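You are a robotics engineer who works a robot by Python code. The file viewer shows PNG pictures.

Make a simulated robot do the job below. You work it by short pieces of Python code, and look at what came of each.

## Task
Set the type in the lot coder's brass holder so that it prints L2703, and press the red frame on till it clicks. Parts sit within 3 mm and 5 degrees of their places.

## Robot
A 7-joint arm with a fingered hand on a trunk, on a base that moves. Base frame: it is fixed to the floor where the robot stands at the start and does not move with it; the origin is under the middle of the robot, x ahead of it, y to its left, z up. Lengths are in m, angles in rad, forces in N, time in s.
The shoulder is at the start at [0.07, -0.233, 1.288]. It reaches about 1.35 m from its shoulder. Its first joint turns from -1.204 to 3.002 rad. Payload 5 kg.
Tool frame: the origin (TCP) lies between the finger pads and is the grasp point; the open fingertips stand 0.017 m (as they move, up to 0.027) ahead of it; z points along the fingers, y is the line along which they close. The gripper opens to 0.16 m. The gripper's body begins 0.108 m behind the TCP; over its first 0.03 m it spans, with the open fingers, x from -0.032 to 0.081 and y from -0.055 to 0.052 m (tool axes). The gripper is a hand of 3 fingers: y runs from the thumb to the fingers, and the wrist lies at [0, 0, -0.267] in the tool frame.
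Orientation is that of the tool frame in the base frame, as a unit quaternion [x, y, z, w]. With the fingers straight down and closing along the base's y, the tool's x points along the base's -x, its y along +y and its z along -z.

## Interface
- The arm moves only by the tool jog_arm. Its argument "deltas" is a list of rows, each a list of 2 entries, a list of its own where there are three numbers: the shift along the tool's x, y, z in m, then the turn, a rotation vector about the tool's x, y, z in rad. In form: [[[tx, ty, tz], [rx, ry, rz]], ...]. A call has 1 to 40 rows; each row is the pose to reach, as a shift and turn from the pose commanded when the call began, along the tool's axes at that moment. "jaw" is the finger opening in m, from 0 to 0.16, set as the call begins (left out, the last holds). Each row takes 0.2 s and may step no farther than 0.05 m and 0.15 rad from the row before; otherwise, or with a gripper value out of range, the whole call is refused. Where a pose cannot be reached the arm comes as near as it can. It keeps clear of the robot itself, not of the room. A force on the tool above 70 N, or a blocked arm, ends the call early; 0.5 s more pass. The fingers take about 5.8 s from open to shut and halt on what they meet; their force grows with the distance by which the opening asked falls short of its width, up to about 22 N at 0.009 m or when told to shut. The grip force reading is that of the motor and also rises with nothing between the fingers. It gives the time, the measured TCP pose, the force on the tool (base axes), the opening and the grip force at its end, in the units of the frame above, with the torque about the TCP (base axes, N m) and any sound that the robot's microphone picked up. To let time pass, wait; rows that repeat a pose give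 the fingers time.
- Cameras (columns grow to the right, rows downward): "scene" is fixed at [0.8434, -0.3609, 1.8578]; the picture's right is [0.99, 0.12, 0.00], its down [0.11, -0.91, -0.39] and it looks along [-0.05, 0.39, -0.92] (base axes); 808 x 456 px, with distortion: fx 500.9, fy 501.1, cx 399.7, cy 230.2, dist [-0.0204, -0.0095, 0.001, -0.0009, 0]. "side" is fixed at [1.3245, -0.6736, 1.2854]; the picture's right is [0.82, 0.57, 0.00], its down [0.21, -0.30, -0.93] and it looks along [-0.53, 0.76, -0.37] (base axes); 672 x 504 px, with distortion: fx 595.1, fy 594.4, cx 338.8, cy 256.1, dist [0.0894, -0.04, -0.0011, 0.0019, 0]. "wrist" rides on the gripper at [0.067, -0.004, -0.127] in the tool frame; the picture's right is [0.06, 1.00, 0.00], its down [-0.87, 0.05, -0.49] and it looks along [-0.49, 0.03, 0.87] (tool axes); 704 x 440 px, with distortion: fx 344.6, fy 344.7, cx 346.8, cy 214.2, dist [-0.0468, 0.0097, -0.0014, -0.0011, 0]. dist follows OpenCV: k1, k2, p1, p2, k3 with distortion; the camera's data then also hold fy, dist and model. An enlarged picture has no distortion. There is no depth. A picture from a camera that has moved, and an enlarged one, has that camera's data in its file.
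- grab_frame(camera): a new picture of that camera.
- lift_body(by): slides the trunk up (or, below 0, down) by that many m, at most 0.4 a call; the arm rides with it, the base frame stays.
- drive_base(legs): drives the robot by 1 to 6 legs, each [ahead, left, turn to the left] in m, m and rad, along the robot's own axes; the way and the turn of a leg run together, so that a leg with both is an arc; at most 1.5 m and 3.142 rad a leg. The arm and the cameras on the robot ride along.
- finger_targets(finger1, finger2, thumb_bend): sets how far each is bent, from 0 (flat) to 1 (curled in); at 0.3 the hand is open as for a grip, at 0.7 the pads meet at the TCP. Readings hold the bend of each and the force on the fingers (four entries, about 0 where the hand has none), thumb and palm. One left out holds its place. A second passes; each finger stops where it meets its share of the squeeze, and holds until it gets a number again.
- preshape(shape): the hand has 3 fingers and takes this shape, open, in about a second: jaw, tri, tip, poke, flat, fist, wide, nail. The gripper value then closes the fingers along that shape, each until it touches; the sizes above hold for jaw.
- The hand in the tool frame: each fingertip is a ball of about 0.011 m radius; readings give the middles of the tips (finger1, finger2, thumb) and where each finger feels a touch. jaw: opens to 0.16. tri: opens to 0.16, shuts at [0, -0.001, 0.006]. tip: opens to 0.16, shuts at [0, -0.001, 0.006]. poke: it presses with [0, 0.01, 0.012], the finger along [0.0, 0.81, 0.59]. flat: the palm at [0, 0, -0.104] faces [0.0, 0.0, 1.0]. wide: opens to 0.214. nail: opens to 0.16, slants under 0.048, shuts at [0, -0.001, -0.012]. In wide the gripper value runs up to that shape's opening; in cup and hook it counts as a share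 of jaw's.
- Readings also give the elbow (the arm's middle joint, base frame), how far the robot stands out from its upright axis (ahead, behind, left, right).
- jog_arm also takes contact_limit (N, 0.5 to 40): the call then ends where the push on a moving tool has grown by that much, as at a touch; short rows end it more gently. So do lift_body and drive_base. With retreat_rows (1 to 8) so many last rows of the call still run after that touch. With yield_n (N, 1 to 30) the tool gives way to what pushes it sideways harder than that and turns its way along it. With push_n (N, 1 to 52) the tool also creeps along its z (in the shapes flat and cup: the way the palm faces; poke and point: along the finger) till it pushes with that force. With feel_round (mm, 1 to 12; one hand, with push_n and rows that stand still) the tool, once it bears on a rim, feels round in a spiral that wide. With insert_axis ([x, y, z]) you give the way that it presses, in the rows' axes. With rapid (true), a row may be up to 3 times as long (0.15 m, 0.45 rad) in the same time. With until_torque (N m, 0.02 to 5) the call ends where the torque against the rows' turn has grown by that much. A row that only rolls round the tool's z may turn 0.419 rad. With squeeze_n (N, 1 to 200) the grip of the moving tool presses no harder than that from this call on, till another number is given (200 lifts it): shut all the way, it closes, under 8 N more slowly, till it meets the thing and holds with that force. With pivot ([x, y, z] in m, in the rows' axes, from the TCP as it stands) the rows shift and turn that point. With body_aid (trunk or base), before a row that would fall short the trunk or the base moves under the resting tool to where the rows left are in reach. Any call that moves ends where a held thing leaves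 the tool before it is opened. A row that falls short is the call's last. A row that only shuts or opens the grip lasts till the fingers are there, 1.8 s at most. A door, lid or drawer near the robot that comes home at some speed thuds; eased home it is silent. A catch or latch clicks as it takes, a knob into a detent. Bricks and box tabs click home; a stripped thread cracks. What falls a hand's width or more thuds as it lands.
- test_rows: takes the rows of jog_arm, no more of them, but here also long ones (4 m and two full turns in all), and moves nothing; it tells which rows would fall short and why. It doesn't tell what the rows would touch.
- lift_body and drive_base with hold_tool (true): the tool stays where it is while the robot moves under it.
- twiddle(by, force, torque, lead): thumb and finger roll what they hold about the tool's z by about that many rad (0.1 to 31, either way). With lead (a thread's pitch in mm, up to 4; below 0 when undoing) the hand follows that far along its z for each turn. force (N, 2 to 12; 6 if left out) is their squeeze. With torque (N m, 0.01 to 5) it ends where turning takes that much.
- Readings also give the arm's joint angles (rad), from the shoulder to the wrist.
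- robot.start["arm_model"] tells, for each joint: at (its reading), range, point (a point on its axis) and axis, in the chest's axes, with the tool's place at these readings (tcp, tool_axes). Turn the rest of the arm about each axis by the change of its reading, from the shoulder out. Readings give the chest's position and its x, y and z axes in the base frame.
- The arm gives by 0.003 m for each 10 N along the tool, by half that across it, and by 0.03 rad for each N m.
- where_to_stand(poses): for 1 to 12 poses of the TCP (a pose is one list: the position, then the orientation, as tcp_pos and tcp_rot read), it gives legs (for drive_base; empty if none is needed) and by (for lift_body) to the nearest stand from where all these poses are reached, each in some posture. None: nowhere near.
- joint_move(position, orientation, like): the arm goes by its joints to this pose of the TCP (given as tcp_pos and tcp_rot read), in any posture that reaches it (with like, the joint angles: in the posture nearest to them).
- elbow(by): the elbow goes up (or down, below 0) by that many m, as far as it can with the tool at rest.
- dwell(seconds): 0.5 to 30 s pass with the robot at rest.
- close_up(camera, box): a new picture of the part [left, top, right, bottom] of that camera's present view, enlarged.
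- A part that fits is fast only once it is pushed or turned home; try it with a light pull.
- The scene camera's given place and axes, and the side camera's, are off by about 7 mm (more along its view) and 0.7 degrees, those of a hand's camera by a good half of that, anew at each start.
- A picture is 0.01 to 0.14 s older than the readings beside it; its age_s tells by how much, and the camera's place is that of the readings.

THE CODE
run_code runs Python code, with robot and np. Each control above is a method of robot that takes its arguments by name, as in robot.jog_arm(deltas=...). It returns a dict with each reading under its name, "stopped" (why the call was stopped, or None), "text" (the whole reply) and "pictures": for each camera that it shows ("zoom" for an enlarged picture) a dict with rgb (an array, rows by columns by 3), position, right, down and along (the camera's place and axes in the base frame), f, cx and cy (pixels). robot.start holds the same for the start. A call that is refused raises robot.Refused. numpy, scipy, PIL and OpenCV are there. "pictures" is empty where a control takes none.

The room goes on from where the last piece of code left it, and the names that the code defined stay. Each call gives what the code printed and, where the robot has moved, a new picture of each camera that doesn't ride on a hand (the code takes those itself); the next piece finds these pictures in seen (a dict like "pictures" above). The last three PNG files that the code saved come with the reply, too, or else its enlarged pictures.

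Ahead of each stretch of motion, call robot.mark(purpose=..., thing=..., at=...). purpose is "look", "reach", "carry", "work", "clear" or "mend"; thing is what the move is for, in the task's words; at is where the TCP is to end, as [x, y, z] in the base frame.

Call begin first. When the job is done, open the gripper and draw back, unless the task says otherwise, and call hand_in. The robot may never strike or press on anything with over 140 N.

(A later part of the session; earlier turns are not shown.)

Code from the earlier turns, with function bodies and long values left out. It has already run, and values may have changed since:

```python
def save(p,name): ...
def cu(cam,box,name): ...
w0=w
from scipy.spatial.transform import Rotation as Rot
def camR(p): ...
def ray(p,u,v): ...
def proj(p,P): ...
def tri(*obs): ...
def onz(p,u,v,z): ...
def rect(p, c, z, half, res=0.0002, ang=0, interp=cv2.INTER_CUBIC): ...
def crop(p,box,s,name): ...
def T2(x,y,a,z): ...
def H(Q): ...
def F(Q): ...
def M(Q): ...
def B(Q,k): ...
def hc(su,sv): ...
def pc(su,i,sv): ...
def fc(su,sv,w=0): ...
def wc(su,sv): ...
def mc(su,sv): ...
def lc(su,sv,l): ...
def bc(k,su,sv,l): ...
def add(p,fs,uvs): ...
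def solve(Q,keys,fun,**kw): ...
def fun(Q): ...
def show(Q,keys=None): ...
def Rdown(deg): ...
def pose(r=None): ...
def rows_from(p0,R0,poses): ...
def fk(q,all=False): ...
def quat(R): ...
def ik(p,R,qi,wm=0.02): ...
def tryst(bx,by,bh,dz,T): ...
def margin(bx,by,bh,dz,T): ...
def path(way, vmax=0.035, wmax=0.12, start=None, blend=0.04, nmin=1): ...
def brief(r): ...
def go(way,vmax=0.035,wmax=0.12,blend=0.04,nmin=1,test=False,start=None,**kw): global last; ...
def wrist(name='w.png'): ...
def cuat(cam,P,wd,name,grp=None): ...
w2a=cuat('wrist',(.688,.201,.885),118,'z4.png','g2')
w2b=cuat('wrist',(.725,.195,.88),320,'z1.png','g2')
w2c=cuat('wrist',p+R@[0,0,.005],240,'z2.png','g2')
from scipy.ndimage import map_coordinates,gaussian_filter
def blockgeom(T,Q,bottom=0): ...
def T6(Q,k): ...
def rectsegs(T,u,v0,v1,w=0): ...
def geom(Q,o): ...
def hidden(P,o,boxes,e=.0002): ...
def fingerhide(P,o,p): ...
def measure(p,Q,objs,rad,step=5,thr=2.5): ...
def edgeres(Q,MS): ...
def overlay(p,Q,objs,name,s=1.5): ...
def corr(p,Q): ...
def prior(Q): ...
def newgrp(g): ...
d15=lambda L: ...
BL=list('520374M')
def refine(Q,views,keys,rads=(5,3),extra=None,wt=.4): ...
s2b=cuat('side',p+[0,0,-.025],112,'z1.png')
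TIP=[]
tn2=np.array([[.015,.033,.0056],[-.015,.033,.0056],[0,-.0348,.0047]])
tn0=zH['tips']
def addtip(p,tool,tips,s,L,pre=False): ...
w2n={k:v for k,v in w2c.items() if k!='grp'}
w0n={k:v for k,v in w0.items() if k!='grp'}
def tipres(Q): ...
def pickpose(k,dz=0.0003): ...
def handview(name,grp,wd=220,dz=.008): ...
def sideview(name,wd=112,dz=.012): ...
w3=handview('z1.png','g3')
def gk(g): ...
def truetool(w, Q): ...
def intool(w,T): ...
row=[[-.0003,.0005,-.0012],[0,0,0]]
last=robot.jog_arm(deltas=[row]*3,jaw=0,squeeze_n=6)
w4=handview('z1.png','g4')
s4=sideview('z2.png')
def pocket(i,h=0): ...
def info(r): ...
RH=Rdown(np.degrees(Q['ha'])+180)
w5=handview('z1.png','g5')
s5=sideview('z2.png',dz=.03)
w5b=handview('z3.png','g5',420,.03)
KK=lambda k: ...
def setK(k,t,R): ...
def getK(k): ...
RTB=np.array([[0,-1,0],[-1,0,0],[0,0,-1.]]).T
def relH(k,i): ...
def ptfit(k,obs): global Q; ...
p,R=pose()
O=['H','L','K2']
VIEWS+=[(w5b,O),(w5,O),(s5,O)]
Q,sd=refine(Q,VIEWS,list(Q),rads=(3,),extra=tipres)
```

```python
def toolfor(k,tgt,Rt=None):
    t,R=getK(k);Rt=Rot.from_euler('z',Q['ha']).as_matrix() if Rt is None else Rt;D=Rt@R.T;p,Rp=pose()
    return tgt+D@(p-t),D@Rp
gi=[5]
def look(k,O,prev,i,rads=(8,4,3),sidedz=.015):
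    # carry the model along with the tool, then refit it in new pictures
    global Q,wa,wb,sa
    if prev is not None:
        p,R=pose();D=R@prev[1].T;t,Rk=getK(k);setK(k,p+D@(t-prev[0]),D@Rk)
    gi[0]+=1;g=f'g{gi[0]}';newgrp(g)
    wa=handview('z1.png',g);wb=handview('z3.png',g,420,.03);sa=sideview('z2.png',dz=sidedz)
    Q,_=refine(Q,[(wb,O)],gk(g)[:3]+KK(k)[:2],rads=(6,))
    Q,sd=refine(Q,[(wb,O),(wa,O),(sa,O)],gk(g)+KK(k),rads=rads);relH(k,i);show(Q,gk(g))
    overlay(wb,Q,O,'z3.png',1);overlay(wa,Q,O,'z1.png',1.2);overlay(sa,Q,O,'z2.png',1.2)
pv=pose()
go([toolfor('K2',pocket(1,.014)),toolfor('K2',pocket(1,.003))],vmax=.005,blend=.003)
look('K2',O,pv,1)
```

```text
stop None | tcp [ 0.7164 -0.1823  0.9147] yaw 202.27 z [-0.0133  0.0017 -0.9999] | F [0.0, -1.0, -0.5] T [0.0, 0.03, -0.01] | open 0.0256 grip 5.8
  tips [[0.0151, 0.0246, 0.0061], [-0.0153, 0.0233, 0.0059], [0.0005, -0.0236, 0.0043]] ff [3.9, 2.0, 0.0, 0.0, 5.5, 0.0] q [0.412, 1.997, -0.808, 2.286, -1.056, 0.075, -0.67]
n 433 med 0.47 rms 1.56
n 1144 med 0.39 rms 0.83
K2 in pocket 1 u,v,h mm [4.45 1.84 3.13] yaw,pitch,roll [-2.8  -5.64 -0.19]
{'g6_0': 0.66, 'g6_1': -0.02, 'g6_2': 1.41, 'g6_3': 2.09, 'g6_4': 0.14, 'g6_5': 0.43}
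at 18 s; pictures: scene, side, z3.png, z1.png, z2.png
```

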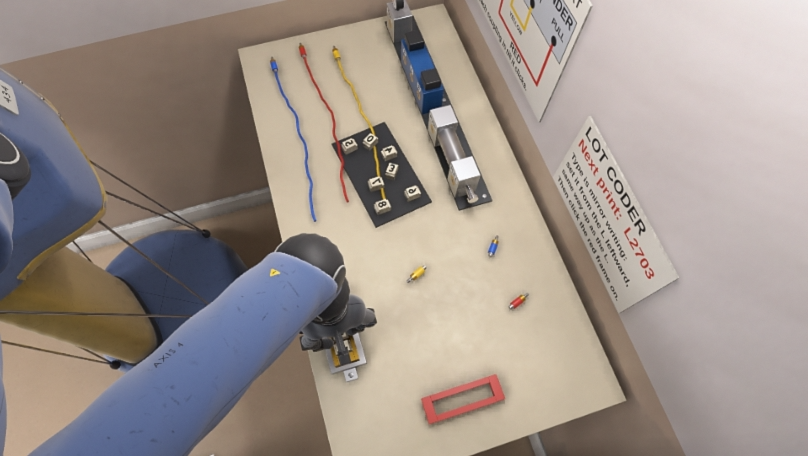

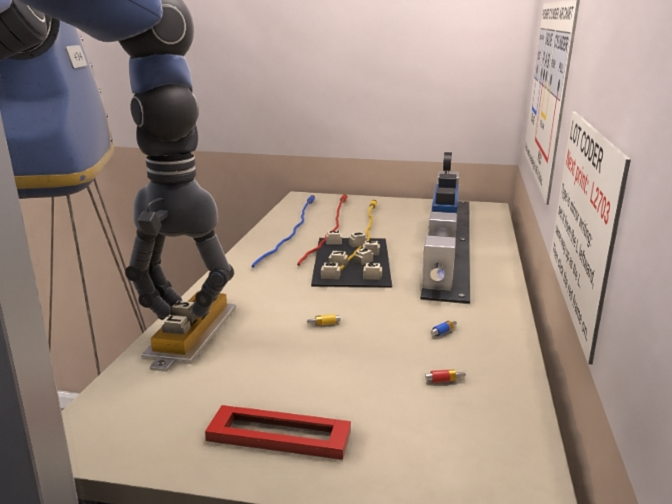

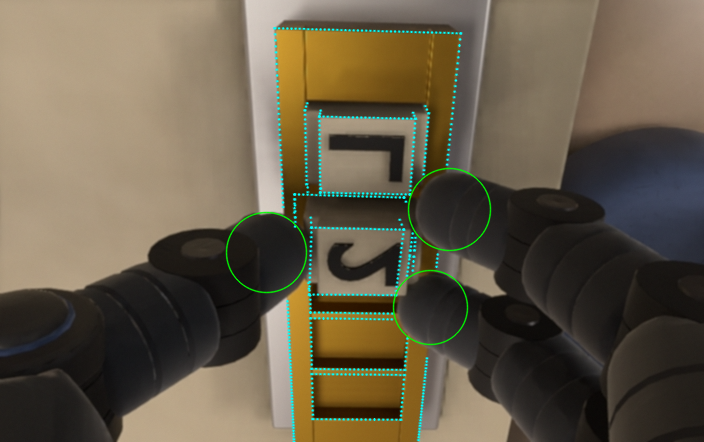

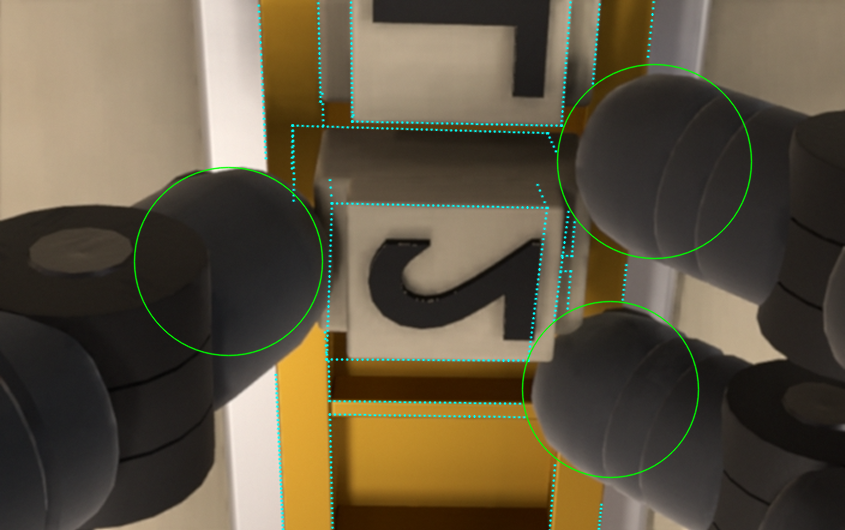

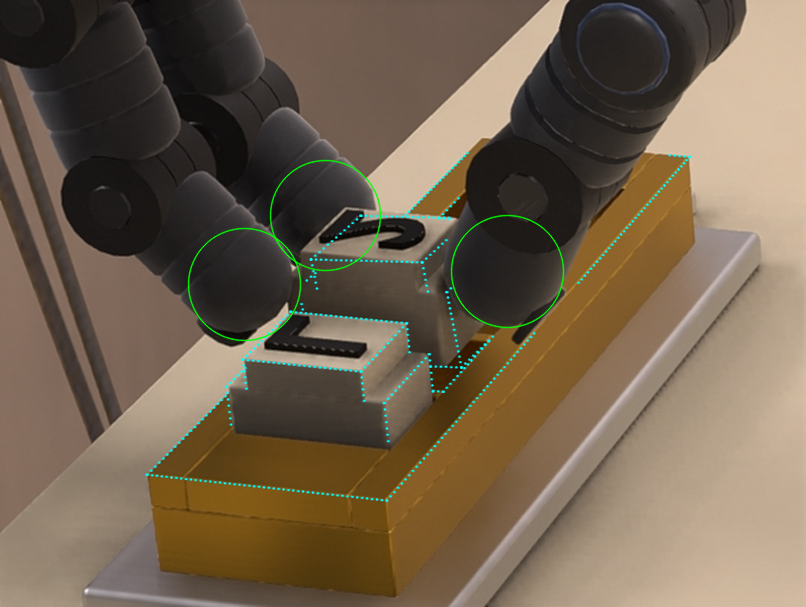

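```python
Rh=Rot.from_euler('z',Q['ha']).as_matrix()
setK('K2',pocket(1)+Rh@np.array([.09,-3.16,20.91])/1000,Rh@Rot.from_euler('ZYX',[2.2,-.55,-.5],degrees=True).as_matrix())
def inhand(w,k):
    t,R=truetool(w,Q);tk,Rk=getK(k);return R.T@(tk-t),R.T@Rk
def fromhand(w,k,ih):
    t,R=truetool(w,Q);setK(k,t+R@ih[0],R@ih[1])
IH=inhand(w5,'K2');print(IH[0])
def refine(Q,views,keys,rads=(5,3),extra=None,wt=.4,only=None):
    for rad in rads:
        MS=[(p,{k:v for k,v in measure(p,Q,o,rad).items() if only is None or k in only}) for p,o in views]
        def f(q):
            r=edgeres(q,MS);r=np.sign(r)*np.sqrt(np.log1p(r*r))
            return np.concatenate([r*wt,prior(q)]+([extra(q)] if extra else []))
        Q,s=solve(Q,keys,f,max_nfev=10)
    r=edgeres(Q,MS);print('n',len(r),'med',np.median(np.abs(r)).round(2),'rms',np.sqrt(np.mean(r*r)).round(2))
    return Q,dict(zip(keys,np.sqrt(np.diag(np.linalg.pinv(s.jac.T@s.jac)))))
def gradim(p):
    if 'gx' not in p:
        im=p['rgb'].astype(float);p['gx']=gaussian_filter(im,(1.3,1.3,0),order=(0,1,0));p['gy']=gaussian_filter(im,(1.3,1.3,0),order=(1,0,0))
    return p['gx'],p['gy']
def shiftsearch(p,Q,O,only,rng=30):
    # picture shift that lays the model's edges best on the picture's
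    c=corr(p,Q);G={o:geom(Q,o) for o in O};boxes=sum([g[1] for g in G.values()],[]);U=[];N=[];PP=[]
    for o in only:
        for a,b in G[o][0]:
            ua,ub=proj(c,[a,b]);L=np.linalg.norm(ub-ua)
            if L<10:continue
            P=a+np.linspace(.05,.95,max(2,int(L/7)))[:,None]*(b-a);P=P[~hidden(P,c['position'],boxes)&~fingerhide(P,c['position'],p)]
            if len(P):U.append(proj(c,P));N.append(np.tile([(ua-ub)[1]/L,(ub-ua)[0]/L],(len(P),1)));PP.append(P)
    U=np.vstack(U).round().astype(int);N=np.vstack(N);gx,gy=gradim(p);h,w=gx.shape[:2];best=(0,0,0)
    for dv in range(-rng,rng+1):
        for du in range(-rng,rng+1):
            u=U[:,0]+du;v=U[:,1]+dv;ok=(u>=0)&(u<w)&(v>=0)&(v<h)
            sc_=np.minimum(np.linalg.norm(gx[v[ok],u[ok]]*N[ok,:1]+gy[v[ok],u[ok]]*N[ok,1:],axis=1),10).sum()
            if sc_>best[0]:best=(sc_,du,dv)
    dep=(np.vstack(PP).mean(0)-c['position'])@c['along'];d=(best[1]*c['right']+best[2]*c['down'])*dep/c['f']
    return d-c['along']*d[2]/c['along'][2]
def fit(k,O,i,search=False):
    global Q,IH
    g=wb['grp'];newgrp(g);fromhand(wb,k,IH);fx=[o for o in O if o!=k and o[0]!='P']
    d=shiftsearch(wb,Q,O,fx,12);Q[g+'_0']-=d[0];Q[g+'_1']-=d[1];fromhand(wb,k,IH)
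    Q,_=refine(Q,[(wb,O)],gk(g),rads=(4,3),only=fx);fromhand(wb,k,IH)
    if search:
        d=shiftsearch(wa,Q,O,[k],20);Q[k+'x']+=d[0];Q[k+'y']+=d[1]
        Q,_=refine(Q,[(wa,O)],[k+'x',k+'y',k+'a'],rads=(6,4),only=[k])
    Q,sd=refine(Q,[(wb,O),(wa,O),(sa,O)],gk(g)+KK(k),rads=(5,3,3) if search else (3,3));relH(k,i);show(Q,gk(g))
    ih=inhand(wb,k);print('in hand',(ih[0]*1000).round(2),'turned since',np.degrees(Rot.from_matrix(ih[1]@IH[1].T).as_rotvec()).round(2))
    overlay(wb,Q,O,'z3.png',1);overlay(wa,Q,O,'z1.png',1.2);overlay(sa,Q,O,'z2.png',1.2)
def shoot(sidedz=.015):
    global wa,wb,sa
    gi[0]+=1;g=f'g{gi[0]}';wa=handview('z1.png',g);wb=handview('z3.png',g,420,.03);sa=sideview('z2.png',dz=sidedz)
O=['H','L','K'];fit('K',O,1)
```

```text
[0.0016 0.0013 0.0218]
n 334 med 0.33 rms 0.57
n 1103 med 0.41 rms 0.83
K in pocket 1 u,v,h mm [2.55 1.05 5.21] yaw,pitch,roll [-1.13 -1.81  0.14]
{'g6_0': 0.67, 'g6_1': -0.03, 'g6_2': 1.47, 'g6_3': 2.03, 'g6_4': 0.13, 'g6_5': 0.49}
in hand [ 2.27  0.49 21.63] turned since [1.91 0.05 1.2 ]
at 18 s; pictures: z3.png, z1.png, z2.png
```

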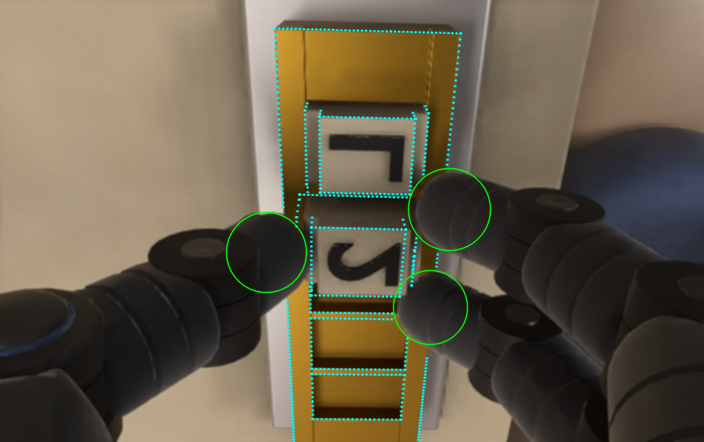

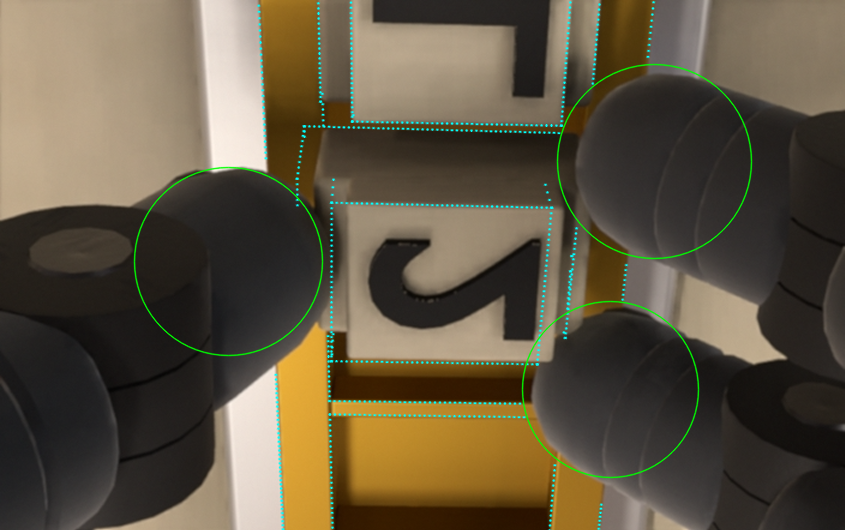

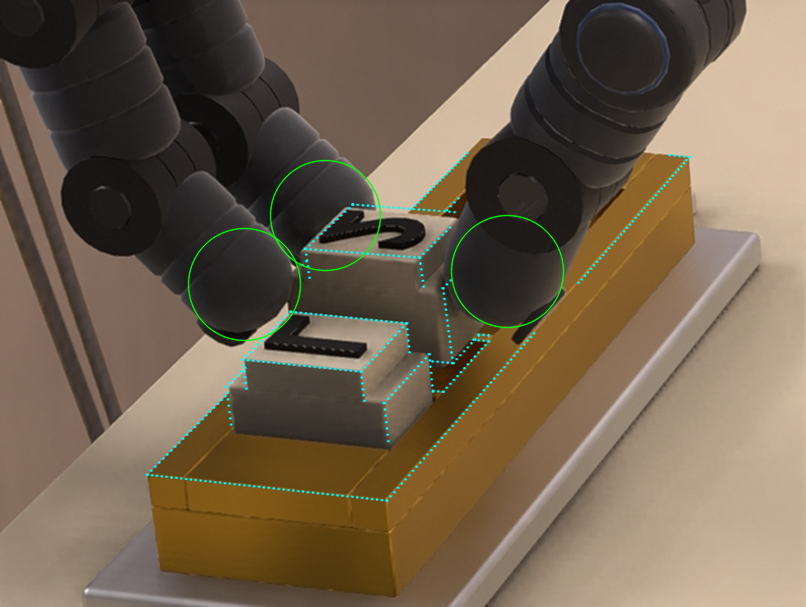

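```python
fit('K',O,1,True)
print(w5['cx'],w5['cy'],wa['cx'],wa['cy'],w4['cx'],w4['cy'])
wx=handview('zx.png','g6');print(wx['cx'],wx['cy'],np.abs(wx['rgb'].astype(int)-wa['rgb']).mean(),robot.grab_frame(camera='wrist').get('clock'))
```

```text
n 334 med 0.33 rms 0.57
n 203 med 0.68 rms 1.05
n 1209 med 0.38 rms 0.76
K in pocket 1 u,v,h mm [0.17 1.54 3.84] yaw,pitch,roll [-0.29 -0.03 -0.17]
{'g6_0': 0.68, 'g6_1': -0.04, 'g6_2': 1.53, 'g6_3': 1.89, 'g6_4': 0.15, 'g6_5': 0.5}
in hand [ 1.84  2.87 23.08] turned since [0.14 0.41 0.38]
363.7 272.4 376.5 267.7 366.9 272.4
376.5 267.7 1.8388019762100645 None
at 18 s; pictures: z1.png, z2.png, zx.png
```

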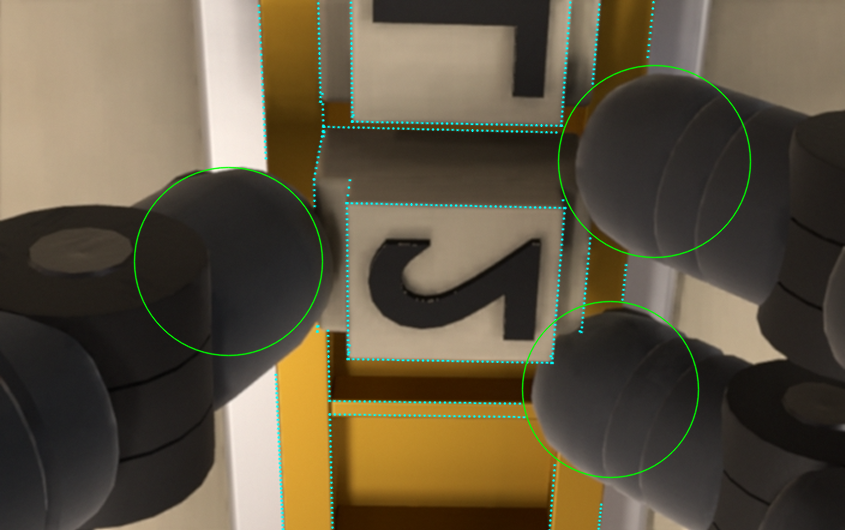

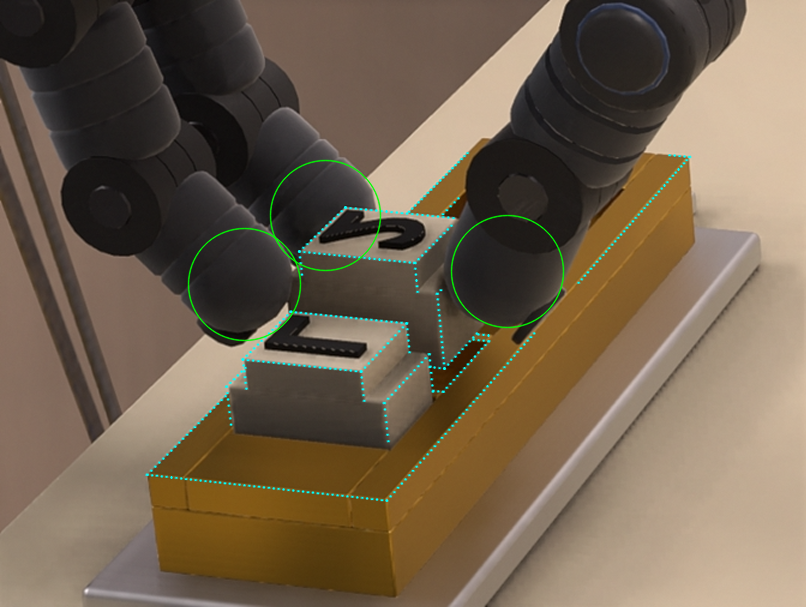

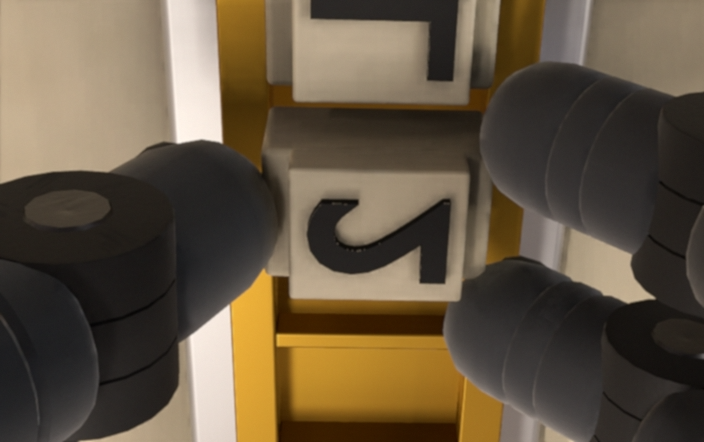

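```python
ws=[w2c,w3,w4,w5,wa];w0['tool']=pose(robot.start);ws.append(w0)
mt=np.array([w['tool'][1].T@(w['position']-w['tool'][0]) for w in ws]);mr=Rot.from_matrix([w['tool'][1].T@camR(w) for w in ws])
print(mt*1000,np.degrees((mr*mr.mean().inv()).as_rotvec()).round(2))
MT=np.array([.067,-.004,-.127]);MR=mr.mean().as_matrix()
def camtool(w):
    R=camR(w)@MR.T;return w['position']-R@MT,R
for w in [w0,w2a,w2b,w2c,w3,w4,w5,w5b,wa,wb]:w['tool']=camtool(w)
def handview(name,grp,wd=220,dz=.008):
    u,v=proj(dict(w0,position=MT,right=MR[:,0],down=MR[:,1],along=MR[:,2]),[0,0,dz])[0];ht=wd*440/704
    w=cu('wrist',[int(u-wd/2),max(0,int(v-ht/2)),int(u+wd/2),int(v+ht/2)],name);w.update(cam='wrist',grp=grp,tips=np.array(last['fingertips']));w['tool']=camtool(w);return w
def tipres(Q):
    r=[];cc={}
    a=corr({k:v for k,v in w2c.items() if k!='grp'},Q);b=corr(w2c,Q);D=camR(b)@camR(a).T;t,R=w2c['tool'];tt=(b['position']+D@(t-a['position']),D@R)
    for p,C,i,u,v,pre in TIP:
        if id(p) not in cc:cc[id(p)]=corr(p,dict(Q,ox=0,oy=0,oa=0) if pre else Q)
        if p is w2n:C=w2c['tool'][0]+w2c['tool'][1]@tn2[i]
        if p is w0n:C=w0['tool'][0]+w0['tool'][1]@tn0[i]
        if p is s2b:C=tt[0]+tt[1]@tn2[i]
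        o,d=ray(cc[id(p)],u,v);w=C-o
        r.append((np.linalg.norm(w-(w@d)*d)-(Q['rt'] if i==2 else Q['rf']))/(.0015 if pre else .0008))
    return np.array(r)
def prior(Q):
    r=[]
    for c,(a,b) in {'scene':(.006,.009),'side':(.006,.009),'wrist':(.003,.005)}.items():
        r+=[Q[f'{c}{i}']/(a if i<3 else b) for i in range(6)]
    r+=[Q['Lu']/.0003,Q['Lv']/.0003,Q['ox']/.003,Q['oy']/.003,Q['oa']/.005]
    for k in Q:
        if k.startswith('g') and '_' in k: r.append(Q[k]/(.0008 if int(k[-1])<3 else .002))
    return np.array(r)
setK('K2b',*getK('K'));O2=['H','L','K2b'];VIEWS+=[(wb,O2),(wa,O2),(sa,O2)]
Q,sd=refine(Q,VIEWS,[k for k in Q if k not in KK('K')],rads=(3,),extra=tipres);show(Q);setK('K',*getK('K2b'));relH('K',1);IH=inhand(wb,'K');print(IH[0],inhand(w5,'K2')[0])
```

```text
[[  67.1873   -5.3139 -127.3757]
 [  66.3486   -4.6691 -128.1972]
 [  66.3341   -4.8109 -127.7976]
 [  67.1929   -5.3127 -129.2002]
 [  66.6279   -3.6276 -127.3951]
 [  66.1545   -4.5455 -127.1773]] [[-0.04 -0.06 -0.06]
 [ 0.03 -0.06  0.05]
 [ 0.07  0.04 -0.06]
 [-0.03  0.03 -0.03]
 [-0.07  0.2   0.04]
 [ 0.05 -0.15  0.05]]
n 11010 med 0.31 rms 0.65
{'hx': 705.75, 'hy': -164.03, 'hz': 890.08, 'ha': 24.2, 'HU': 23.88, 'HV': 75.74, 'PU': 16.46, 'PV': 10.71, 'pit': 23.73, 'pd': 6.4, 'BU': 15.96, 'BV': 9.96, 'TU': 11.92, 'b1': 16.1, 'b2': 22.31, 'mz': 866.75, 'fx': 963.5, 'fy': -269.31, 'fz': 874.47, 'fa': -65.85, 'FU': 23.92, 'FV': 75.83, 'WU': 13.02, 'WV': 58.61, 'fh': 13.05, 'Lu': -0.03, 'Lv': -0.18, 'mx': 740.28, 'my': 199.23, 'ma': 33.98, 'MU': 69.59, 'MV': 120.4, 'x5': 660.41, 'y5': 251.86, 'a5': 37.13, 'x2': 685.65, 'y2': 209.88, 'a2': 37.82, 'x0': 706.86, 'y0': 270.53, 'a0': 57.72, 'x3': 766.56, 'y3': 199.17, 'a3': -100.89, 'x7': 735.44, 'y7': 161.55, 'a7': 25.15, 'x4': 754.14,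 'y4': 245.11, 'a4': 31.9, 'scene0': 0.86, 'scene1': 3.15, 'scene2': -8.79, 'scene3': 7.57, 'scene4': 9.09, 'scene5': -3.07, 'side0': 3.91, 'side1': -1.11, 'side2': -3.62, 'side3': 1.81, 'side4': -7.31, 'side5': -6.38, 'wrist0': 1.3, 'wrist1': -0.88, 'wrist2': -5.71, 'wrist3': 0.77, 'wrist4': 3.25, 'wrist5': 3.19, 'ox': -0.57, 'oy': 0.32, 'oa': 1.13, 'g0_0': -0.08, 'g0_1': 0.07, 'g0_2': -0.17, 'g0_3': 1.15, 'g0_4': 0.33, 'g0_5': -0.25, 'g1_0': -0.07, 'g1_1': -0.03, 'g1_2': -0.84, 'g1_3': -0.26, 'g1_4': 0.23, 'g1_5': -0.13, 'g2_0': -0.44, 'g2_1': -0.16, 'g2_2': 0.64, 'g2_3': 0.14, 'g2_4': -0.82, 'g2_5': -0.12, 'rf': 10.52, 'rt': 11.93, 'g3_0': 0.64, 'g3_1': -0.33, 'g3_2': -0.26, 'g3_3': -1.65, 'g3_4': -1.15, 'g3_5': -0.08, 'K2x': 716.87, 'K2y': -188.55, 'K2z': 910.93, 'K2a': 460.45, 'K2p': -9.14, 'K2r': -7.28, 'g5_0': -0.44, 'g5_1': 0.4, 'g5_2': -1.5, 'g5_3': 0.7, 'g5_4': 0.39, 'g5_5': 0.02, 'g6_0': 0.36, 'g6_1': 0.1, 'g6_2': 1.27, 'g6_3': 1.69, 'g6_4': 0.47, 'g6_5': 0.39, 'Kx': 714.76, 'Ky': -184.81, 'Kz': 893.3, 'Ka': 418.13, 'Kp': -0.57, 'Kr': -3.04, 'K2bx': 715.0, 'K2by': -184.21, 'K2bz': 893.87, 'K2ba': 418.1, 'K2bp': -0.35, 'K2br': -2.31}
K in pocket 1 u,v,h mm [0.16 1.53 3.79] yaw,pitch,roll [-0.25 -0.02 -0.13]
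[0.0015 0.0016 0.0224] [0.0012 0.0017 0.0228]
at 18 s; pictures: none, as the robot has not moved
```

```python
def nudge(du,dv,dh,dyaw=0,n=2,**kw):
    global last
    p,R=pose();d=Rot.from_euler('z',Q['ha']).apply([du,dv,dh])/1000
    rows=[[(R.T@d*(j+1)/n).tolist(),(R.T@np.array([0,0,np.radians(dyaw)])*(j+1)/n).tolist()] for j in range(n)]
    last=robot.jog_arm(deltas=rows,**kw);brief(last);info(last)
nudge(-.15,-1.2,-2.5,.2)
shoot();fit('K',O,1)
```

```text
stop None | tcp [ 0.7164 -0.1844  0.9119] yaw 202.27 z [-0.0117  0.0006 -0.9999] | F [0.2, 0.1, -0.9] T [0.01, 0.0, 0.0] | open 0.0256 grip 5.8
  tips [[0.0151, 0.0246, 0.0061], [-0.0153, 0.0233, 0.0059], [0.0005, -0.0236, 0.0043]] ff [3.9, 2.0, 0.0, 0.0, 5.5, 0.1] q [0.412, 1.997, -0.817, 2.285, -1.051, 0.072, -0.674]
['touch: [[0.0124, 0.0165, 0.0074], [-0.0074, 0.0181, 0.0071], [0.0004, -0.0141, 0.0066]]']
n 341 med 0.3 rms 0.52
n 1172 med 0.31 rms 0.66
K in pocket 1 u,v,h mm [-0.3  -0.59  1.89] yaw,pitch,roll [ 0.04 -0.   -0.99]
{'g7_0': 1.03, 'g7_1': 0.97, 'g7_2': 0.03, 'g7_3': 1.61, 'g7_4': 0.27, 'g7_5': 1.26}
in hand [ 2.01  1.61 21.96] turned since [-0.17  0.87 -0.3 ]
at 19 s; pictures: scene, side, z3.png, z1.png, z2.png
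```

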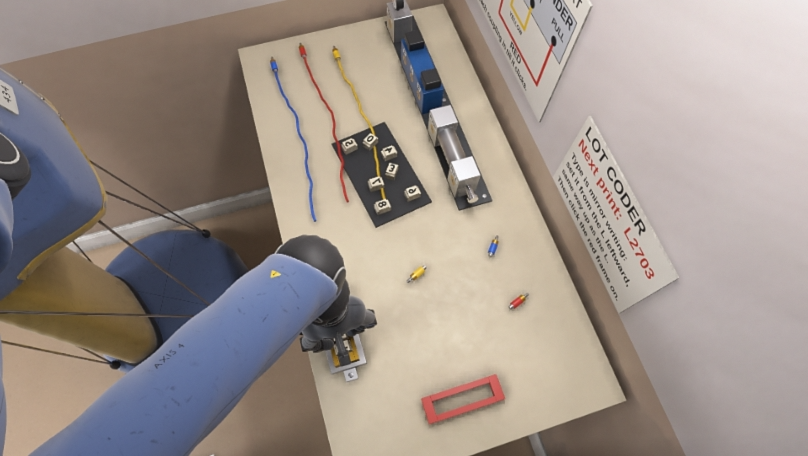

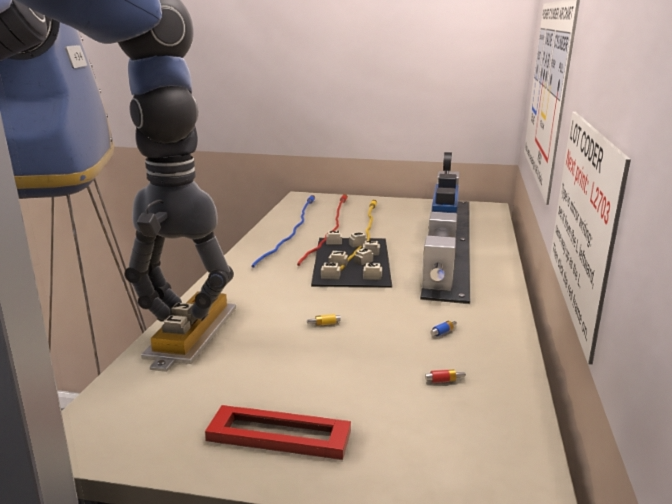

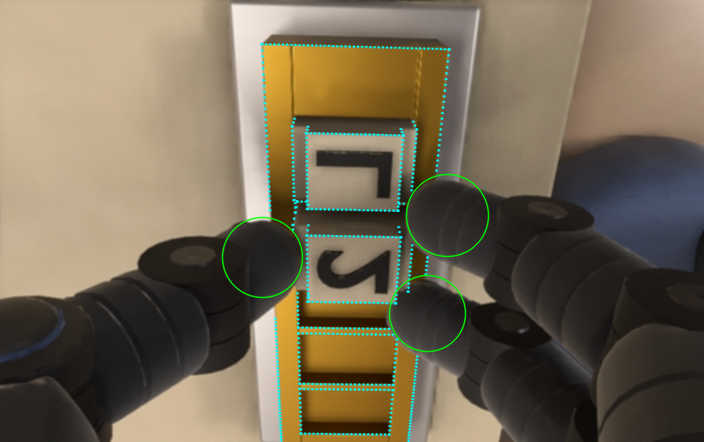

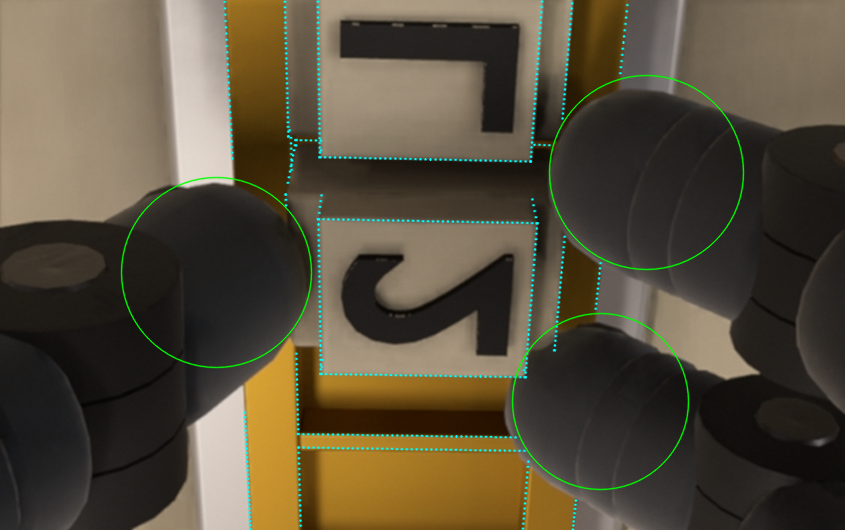

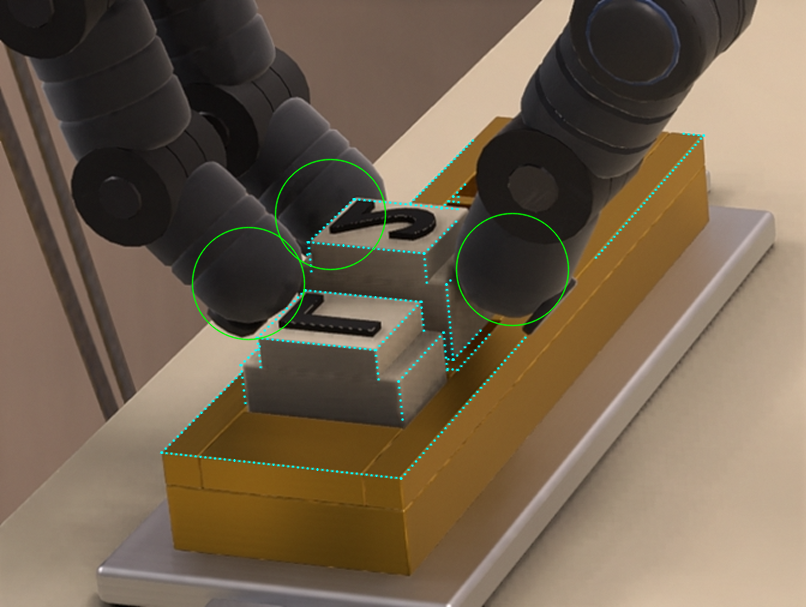

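```python
def fit(k,O,i,search=False):
    global Q,IH
    g=wb['grp'];newgrp(g);fromhand(wb,k,IH);fx=[o for o in O if o!=k and o[0]!='P']
    d=shiftsearch(wb,Q,O,fx,12);Q[g+'_0']-=d[0];Q[g+'_1']-=d[1];fromhand(wb,k,IH)
    Q,_=refine(Q,[(wb,O)],gk(g),rads=(4,3),only=fx);fromhand(wb,k,IH);print('rigid:',end=' ');relH(k,i)
    if search:
        d=shiftsearch(wa,Q,O,[k],24);Q[k+'x']+=d[0];Q[k+'y']+=d[1]
        Q,_=refine(Q,[(wa,O)],[k+'x',k+'y',k+'a'],rads=(6,4),only=[k])
    Q,sd=refine(Q,[(wb,O),(wa,O),(sa,O)],gk(g)+KK(k),rads=(5,3,3) if search else (3,3));relH(k,i)
    ih=inhand(wb,k);print('in hand',(ih[0]*1000).round(2),'turned since',np.degrees(Rot.from_matrix(ih[1]@IH[1].T).as_rotvec()).round(2))
    overlay(wb,Q,O,'z3.png',1);overlay(wa,Q,O,'z1.png',1.2);overlay(sa,Q,O,'z2.png',1.2)
nudge(.2,.2,-5.5,0,n=5,contact_limit=4)
shoot();fit('K',O,1)
```

```text
stop None | tcp [ 0.7158 -0.1834  0.9087] yaw 202.18 z [-0.0144  0.0001 -0.9999] | F [-1.1, 0.4, 1.6] T [-0.02, 0.02, 0.01] | open 0.0256 grip 6.9
  tips [[0.0151, 0.0246, 0.0061], [-0.0153, 0.0233, 0.0059], [0.0005, -0.0236, 0.0043]] ff [4.6, 2.0, 0.1, 0.1, 5.0, 0.1] q [0.408, 1.99, -0.82, 2.281, -1.047, 0.063, -0.675]
['touch: [[0.0128, 0.0167, 0.0063], [-0.0084, 0.018, 0.0066], [0.0005, -0.0142, 0.0059]]']
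n 322 med 0.29 rms 0.47
rigid: K in pocket 1 u,v,h mm [-0.14 -0.41 -3.22] yaw,pitch,roll [-0.28 -0.26 -0.23]
n 1131 med 0.3 rms 0.56
K in pocket 1 u,v,h mm [-0.29 -0.47 -3.47] yaw,pitch,roll [ 0.14  0.1  -0.41]
in hand [ 1.57  1.8  22.52] turned since [-0.31  0.26 -0.39]
at 20 s; pictures: scene, side, z3.png, z1.png, z2.png
```

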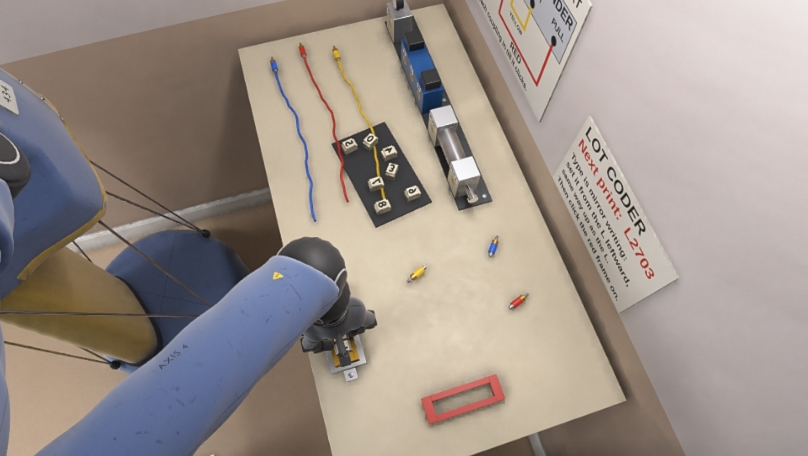

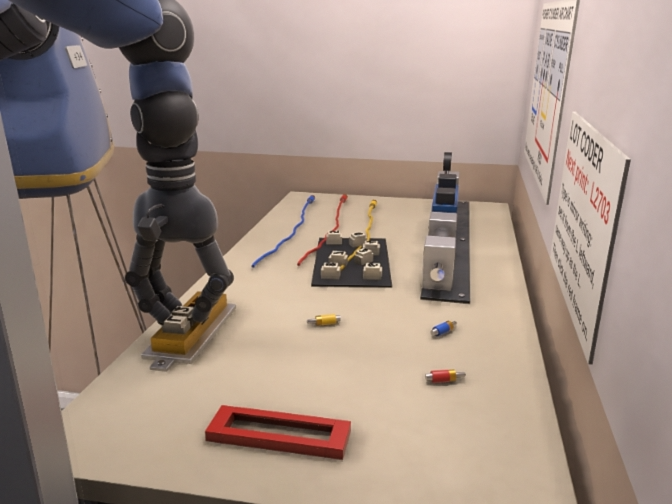

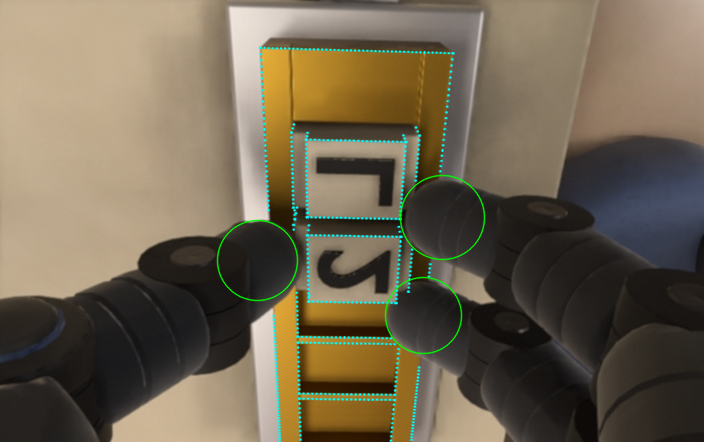

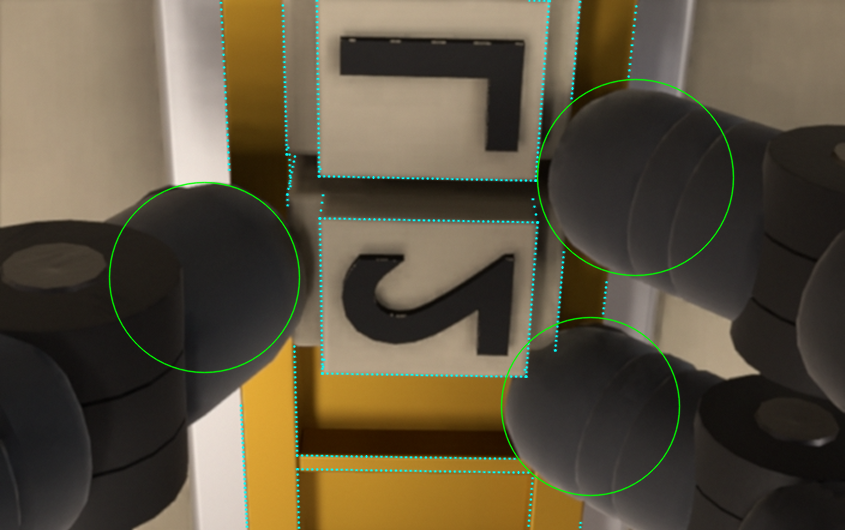

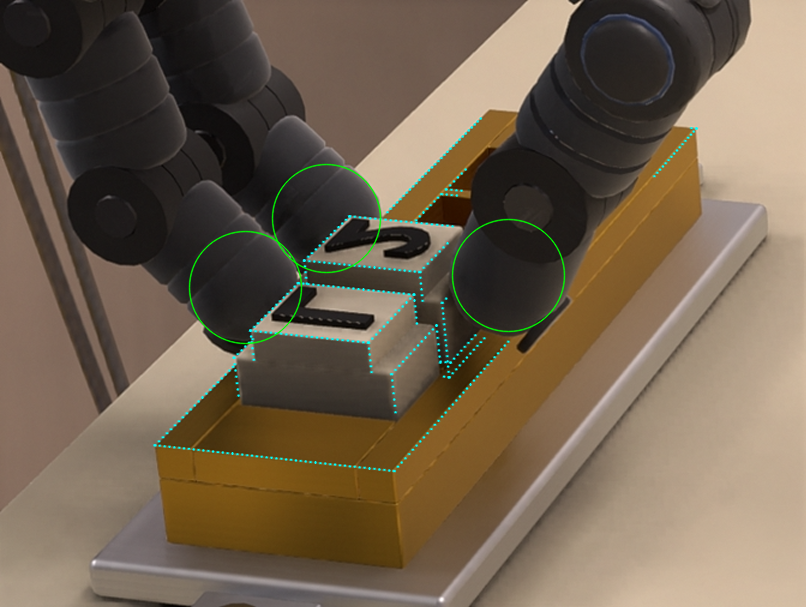

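```python
robot.mark(purpose='clear',thing='type 2',at=pocket(1,.075).tolist())
last=robot.jog_arm(deltas=[[[0,0,0],[0,0,0]]],jaw=0.037);brief(last);info(last)
def seated(i,O):
    global Q
    shoot();g=wb['grp'];newgrp(g);k=f'J{i}';setK(k,pocket(i,-Q['pd']),Rot.from_euler('z',Q['ha']).as_matrix());O=O+[k]
    d=shiftsearch(wb,Q,O,['H','L'],12);Q[g+'_0']-=d[0];Q[g+'_1']-=d[1]
    Q,_=refine(Q,[(wb,O)],gk(g),rads=(4,3),only=['H','L'])
    Q,_=refine(Q,[(wb,O),(wa,O),(sa,O)],gk(g)+KK(k),rads=(5,3));relH(k,i)
    overlay(wa,Q,O,'z1.png',1.2);overlay(sa,Q,O,'z2.png',1.2)
seated(1,['H','L'])
def d2box(P,k):
    T=B(Q,k);c=T(0,0,0);R=np.array([T(1,0,0)-c,T(0,1,0)-c,T(0,0,1)-c]).T;a=(P-c)@R
    f=lambda lo,hi:np.linalg.norm(np.maximum(0,np.maximum(np.array(lo)-a,a-np.array(hi))))
    return min(f((-.016,-.01,0),(.016,.01,.016)),f((-.012,-.01,0),(.012,.01,.022)))
def room(k,others,gt,gf,flip=False,dv=0):
    T=B(Q,k);s=-1 if flip else 1;out=[]
    for nm,u,v,r,sl in(('thumb',s*(.016+.0115+gt),0,.012,s*.45),('f1',-s*(.016+.0092+gf),-.015,.0105,-s*.9),('f2',-s*(.016+.0092+gf),.015,.0105,-s*.9)):
        out.append((nm,min((round(1000*(min(d2box(T(u+sl*h,v+dv,.016+h),o) for h in np.linspace(0,.02,6))-r),1),o) for o in others)))
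    return out
print('7',room('7','3405',.003,.006));print('7 flipped',room('7','3405',.004,.003,True))
print('3',room('3','7405',.004,.004));print('3 no 7',room('3','405',.006,.003));print('3 flipped',room('3','7405',.004,.004,True))
print('0',room('0','3457',.004,.004));print('0 flipped',room('0','3457',.004,.004,True))
```

```text
stop None | tcp [ 0.7159 -0.1832  0.9085] yaw 202.27 z [-0.0117  0.0006 -0.9999] | F [-1.0, 0.9, 0.2] T [-0.04, 0.0, 0.03] | open 0.0364 grip 0.1
  tips [[0.0153, 0.0296, 0.0078], [-0.0147, 0.0298, 0.0062], [-0.0003, -0.0309, 0.0051]] ff [0.1, 0.0, 0.0, 0.0, 0.1, 0.1] q [0.408, 1.99, -0.82, 2.281, -1.047, 0.063, -0.675]
['mean force: [-0.03, 0.05, 0.21]']
n 357 med 0.3 rms 0.49
n 1317 med 0.29 rms 0.6
J1 in pocket 1 u,v,h mm [ 0.1  -0.08 -6.41] yaw,pitch,roll [ 1.1  -0.29 -0.08]
7 [('thumb', (np.float64(-3.2), '3')), ('f1', (np.float64(54.1), '3')), ('f2', (np.float64(47.4), '3'))]
7 flipped [('thumb', (np.float64(47.8), '3')), ('f1', (np.float64(9.7), '3')), ('f2', (np.float64(-10.5), '3'))]
3 [('thumb', (np.float64(-2.5), '7')), ('f1', (np.float64(-9.2), '4')), ('f2', (np.float64(10.9), '4'))]
3 no 7 [('thumb', (np.float64(51.5), '4')), ('f1', (np.float64(-8.5), '4')), ('f2', (np.float64(11.1), '4'))]
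3 flipped [('thumb', (np.float64(-2.0), '4')), ('f1', (np.float64(-10.5), '7')), ('f2', (np.float64(11.3), '7'))]
0 [('thumb', (np.float64(38.3), '4')), ('f1', (np.float64(18.8), '5')), ('f2', (np.float64(-10.5), '5'))]
0 flipped [('thumb', (np.float64(2.5), '5')), ('f1', (np.float64(25.3), '4')), ('f2', (np.float64(43.9), '5'))]
at 21 s; pictures: scene, side, z3.png, z1.png, z2.png
```

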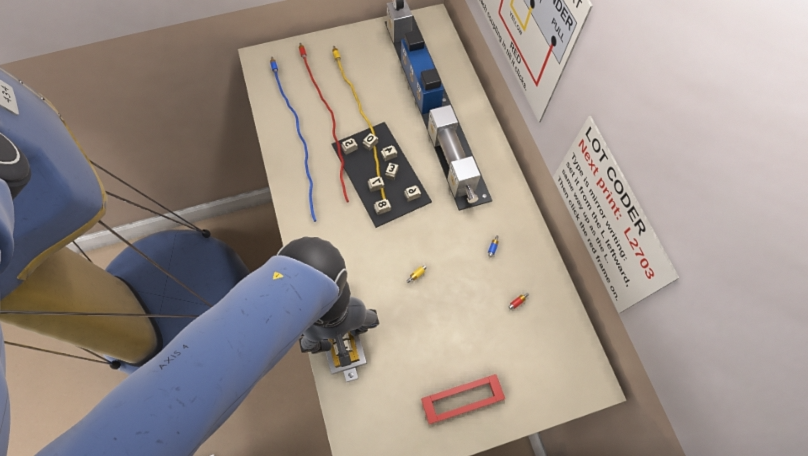

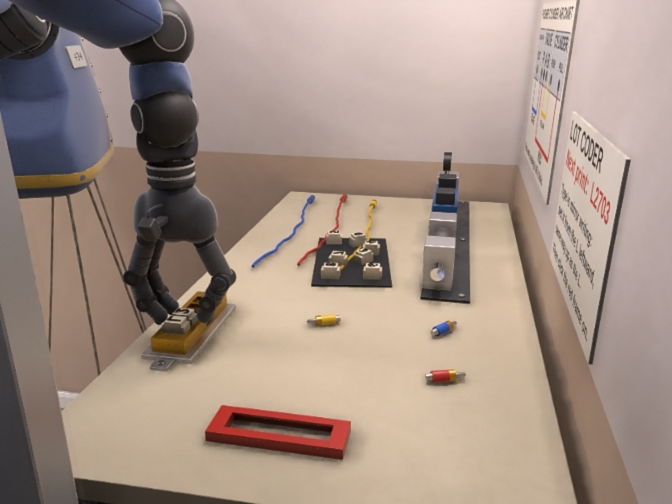

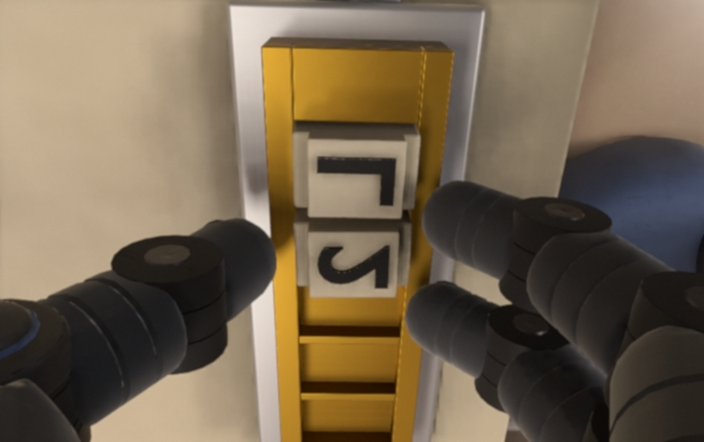

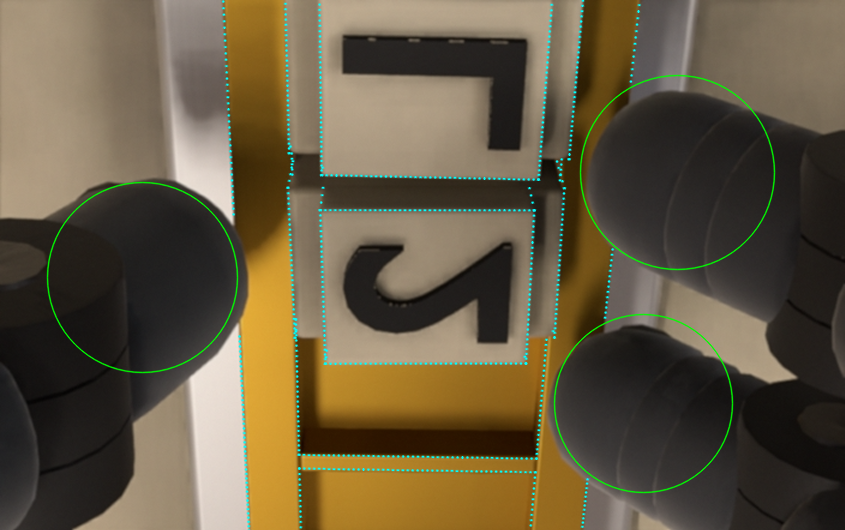

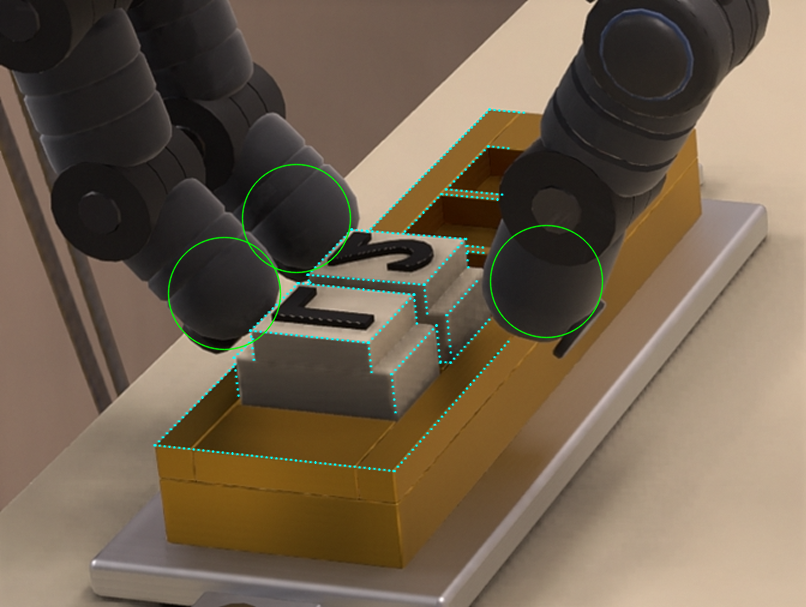

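```python
def grip(k,du=0,dv=0,dh=0,dyaw=0,flip=False):
    return B(Q,k)(du/1000,dv/1000,.0161+.0060+dh/1000),Rdown(np.degrees(Q['a'+k])+(0 if flip else 180)+dyaw)
p,R=pose()
go([(p+[0,0,.035],R)],vmax=.02)
robot.mark(purpose='reach',thing='type 7',at=grip('7')[0].tolist())
go([(p+[0,0.03,.06],R),grip('7',-2,-6.5,65,-1.5),grip('7',-2,-6.5,28,-1.5)],vmax=.035,blend=.025)
def atmat(k,O):
    global Q
    shoot();g=wb['grp'];newgrp(g)
    d=shiftsearch(wb,Q,O,O,12);Q[g+'_0']-=d[0];Q[g+'_1']-=d[1]
    Q,_=refine(Q,[(wb,O)],gk(g),rads=(4,3))
    ks=[c+o for o in O if o!='M' for c in 'xya'];Q0=dict(Q)
    Q,_=refine(Q,[(wb,O),(wa,O),(sa,O)],gk(g)+ks,rads=(4,3),extra=lambda q:np.array([(q[c]-Q0[c])/(.03 if c[0]=='a' else .001) for c in ks]))
    print('moved',{o:[round(1000*(Q['x'+o]-Q0['x'+o]),1),round(1000*(Q['y'+o]-Q0['y'+o]),1),round(np.degrees(Q['a'+o]-Q0['a'+o]),1)] for o in O if o!='M'}.__repr__().replace('np.float64',''))
    t,R=truetool(wb,Q);Rb=Rot.from_euler('z',Q['a'+k]).as_matrix()
    print('tool in block du,dv,dh',(Rb.T@(t-grip(k)[0])*1000).round(2),'block in tool',intool(wb,B(Q,k)))
    overlay(wb,Q,O,'z3.png',1);overlay(wa,Q,O,'z1.png',1.2);overlay(sa,Q,O,'z2.png',1.2)
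    return t,R
tt=atmat('7',list('50374M'))
```

```text
stop None | tcp [ 0.714  -0.1844  0.9452] yaw 202.18 z [-0.0116  0.0006 -0.9999] | F [0.1, -0.7, 0.5] T [0.0, 0.02, 0.01] | open 0.0368 grip 0.1
  tips [[0.0153, 0.0296, 0.0078], [-0.0147, 0.0298, 0.0062], [-0.0003, -0.0309, 0.0051]] ff [0.0, 0.1, 0.0, 0.0, 0.0, 0.0] q [0.428, 2.035, -0.778, 2.3, -1.073, 0.122, -0.663]
stop None | tcp [0.7339 0.1556 0.914 ] yaw 203.83 z [ 0.0044 -0.0005 -1.    ] | F [0.2, 0.3, 0.0] T [0.02, -0.04, 0.0] | open 0.0368 grip 0.1
  tips [[0.0153, 0.0296, 0.0078], [-0.0147, 0.0298, 0.0062], [-0.0003, -0.0309, 0.0051]] ff [0.1, 0.1, 0.0, 0.1, 0.1, 0.0] q [-0.782, 2.281, 0.407, 2.119, -0.906, 0.159, -0.155]
n 232 med 0.31 rms 0.67
n 999 med 0.31 rms 0.71
moved {'5': [(-0.1), (0.1), (0.2)], '0': [(-0.2), (-0.2), (0.2)], '3': [(-0.3), (0.1), (0.4)], '7': [(0.0), (-0.0), (0.0)], '4': [(0.0), (-0.0), (-0.3)]}
tool in block du,dv,dh [-2.16 -5.45 25.65] block in tool (array([-5.6688, -1.9002, 31.6255]), np.float64(-1.4469643656407434))
at 27 s; pictures: scene, side, z3.png, z1.png, z2.png
```

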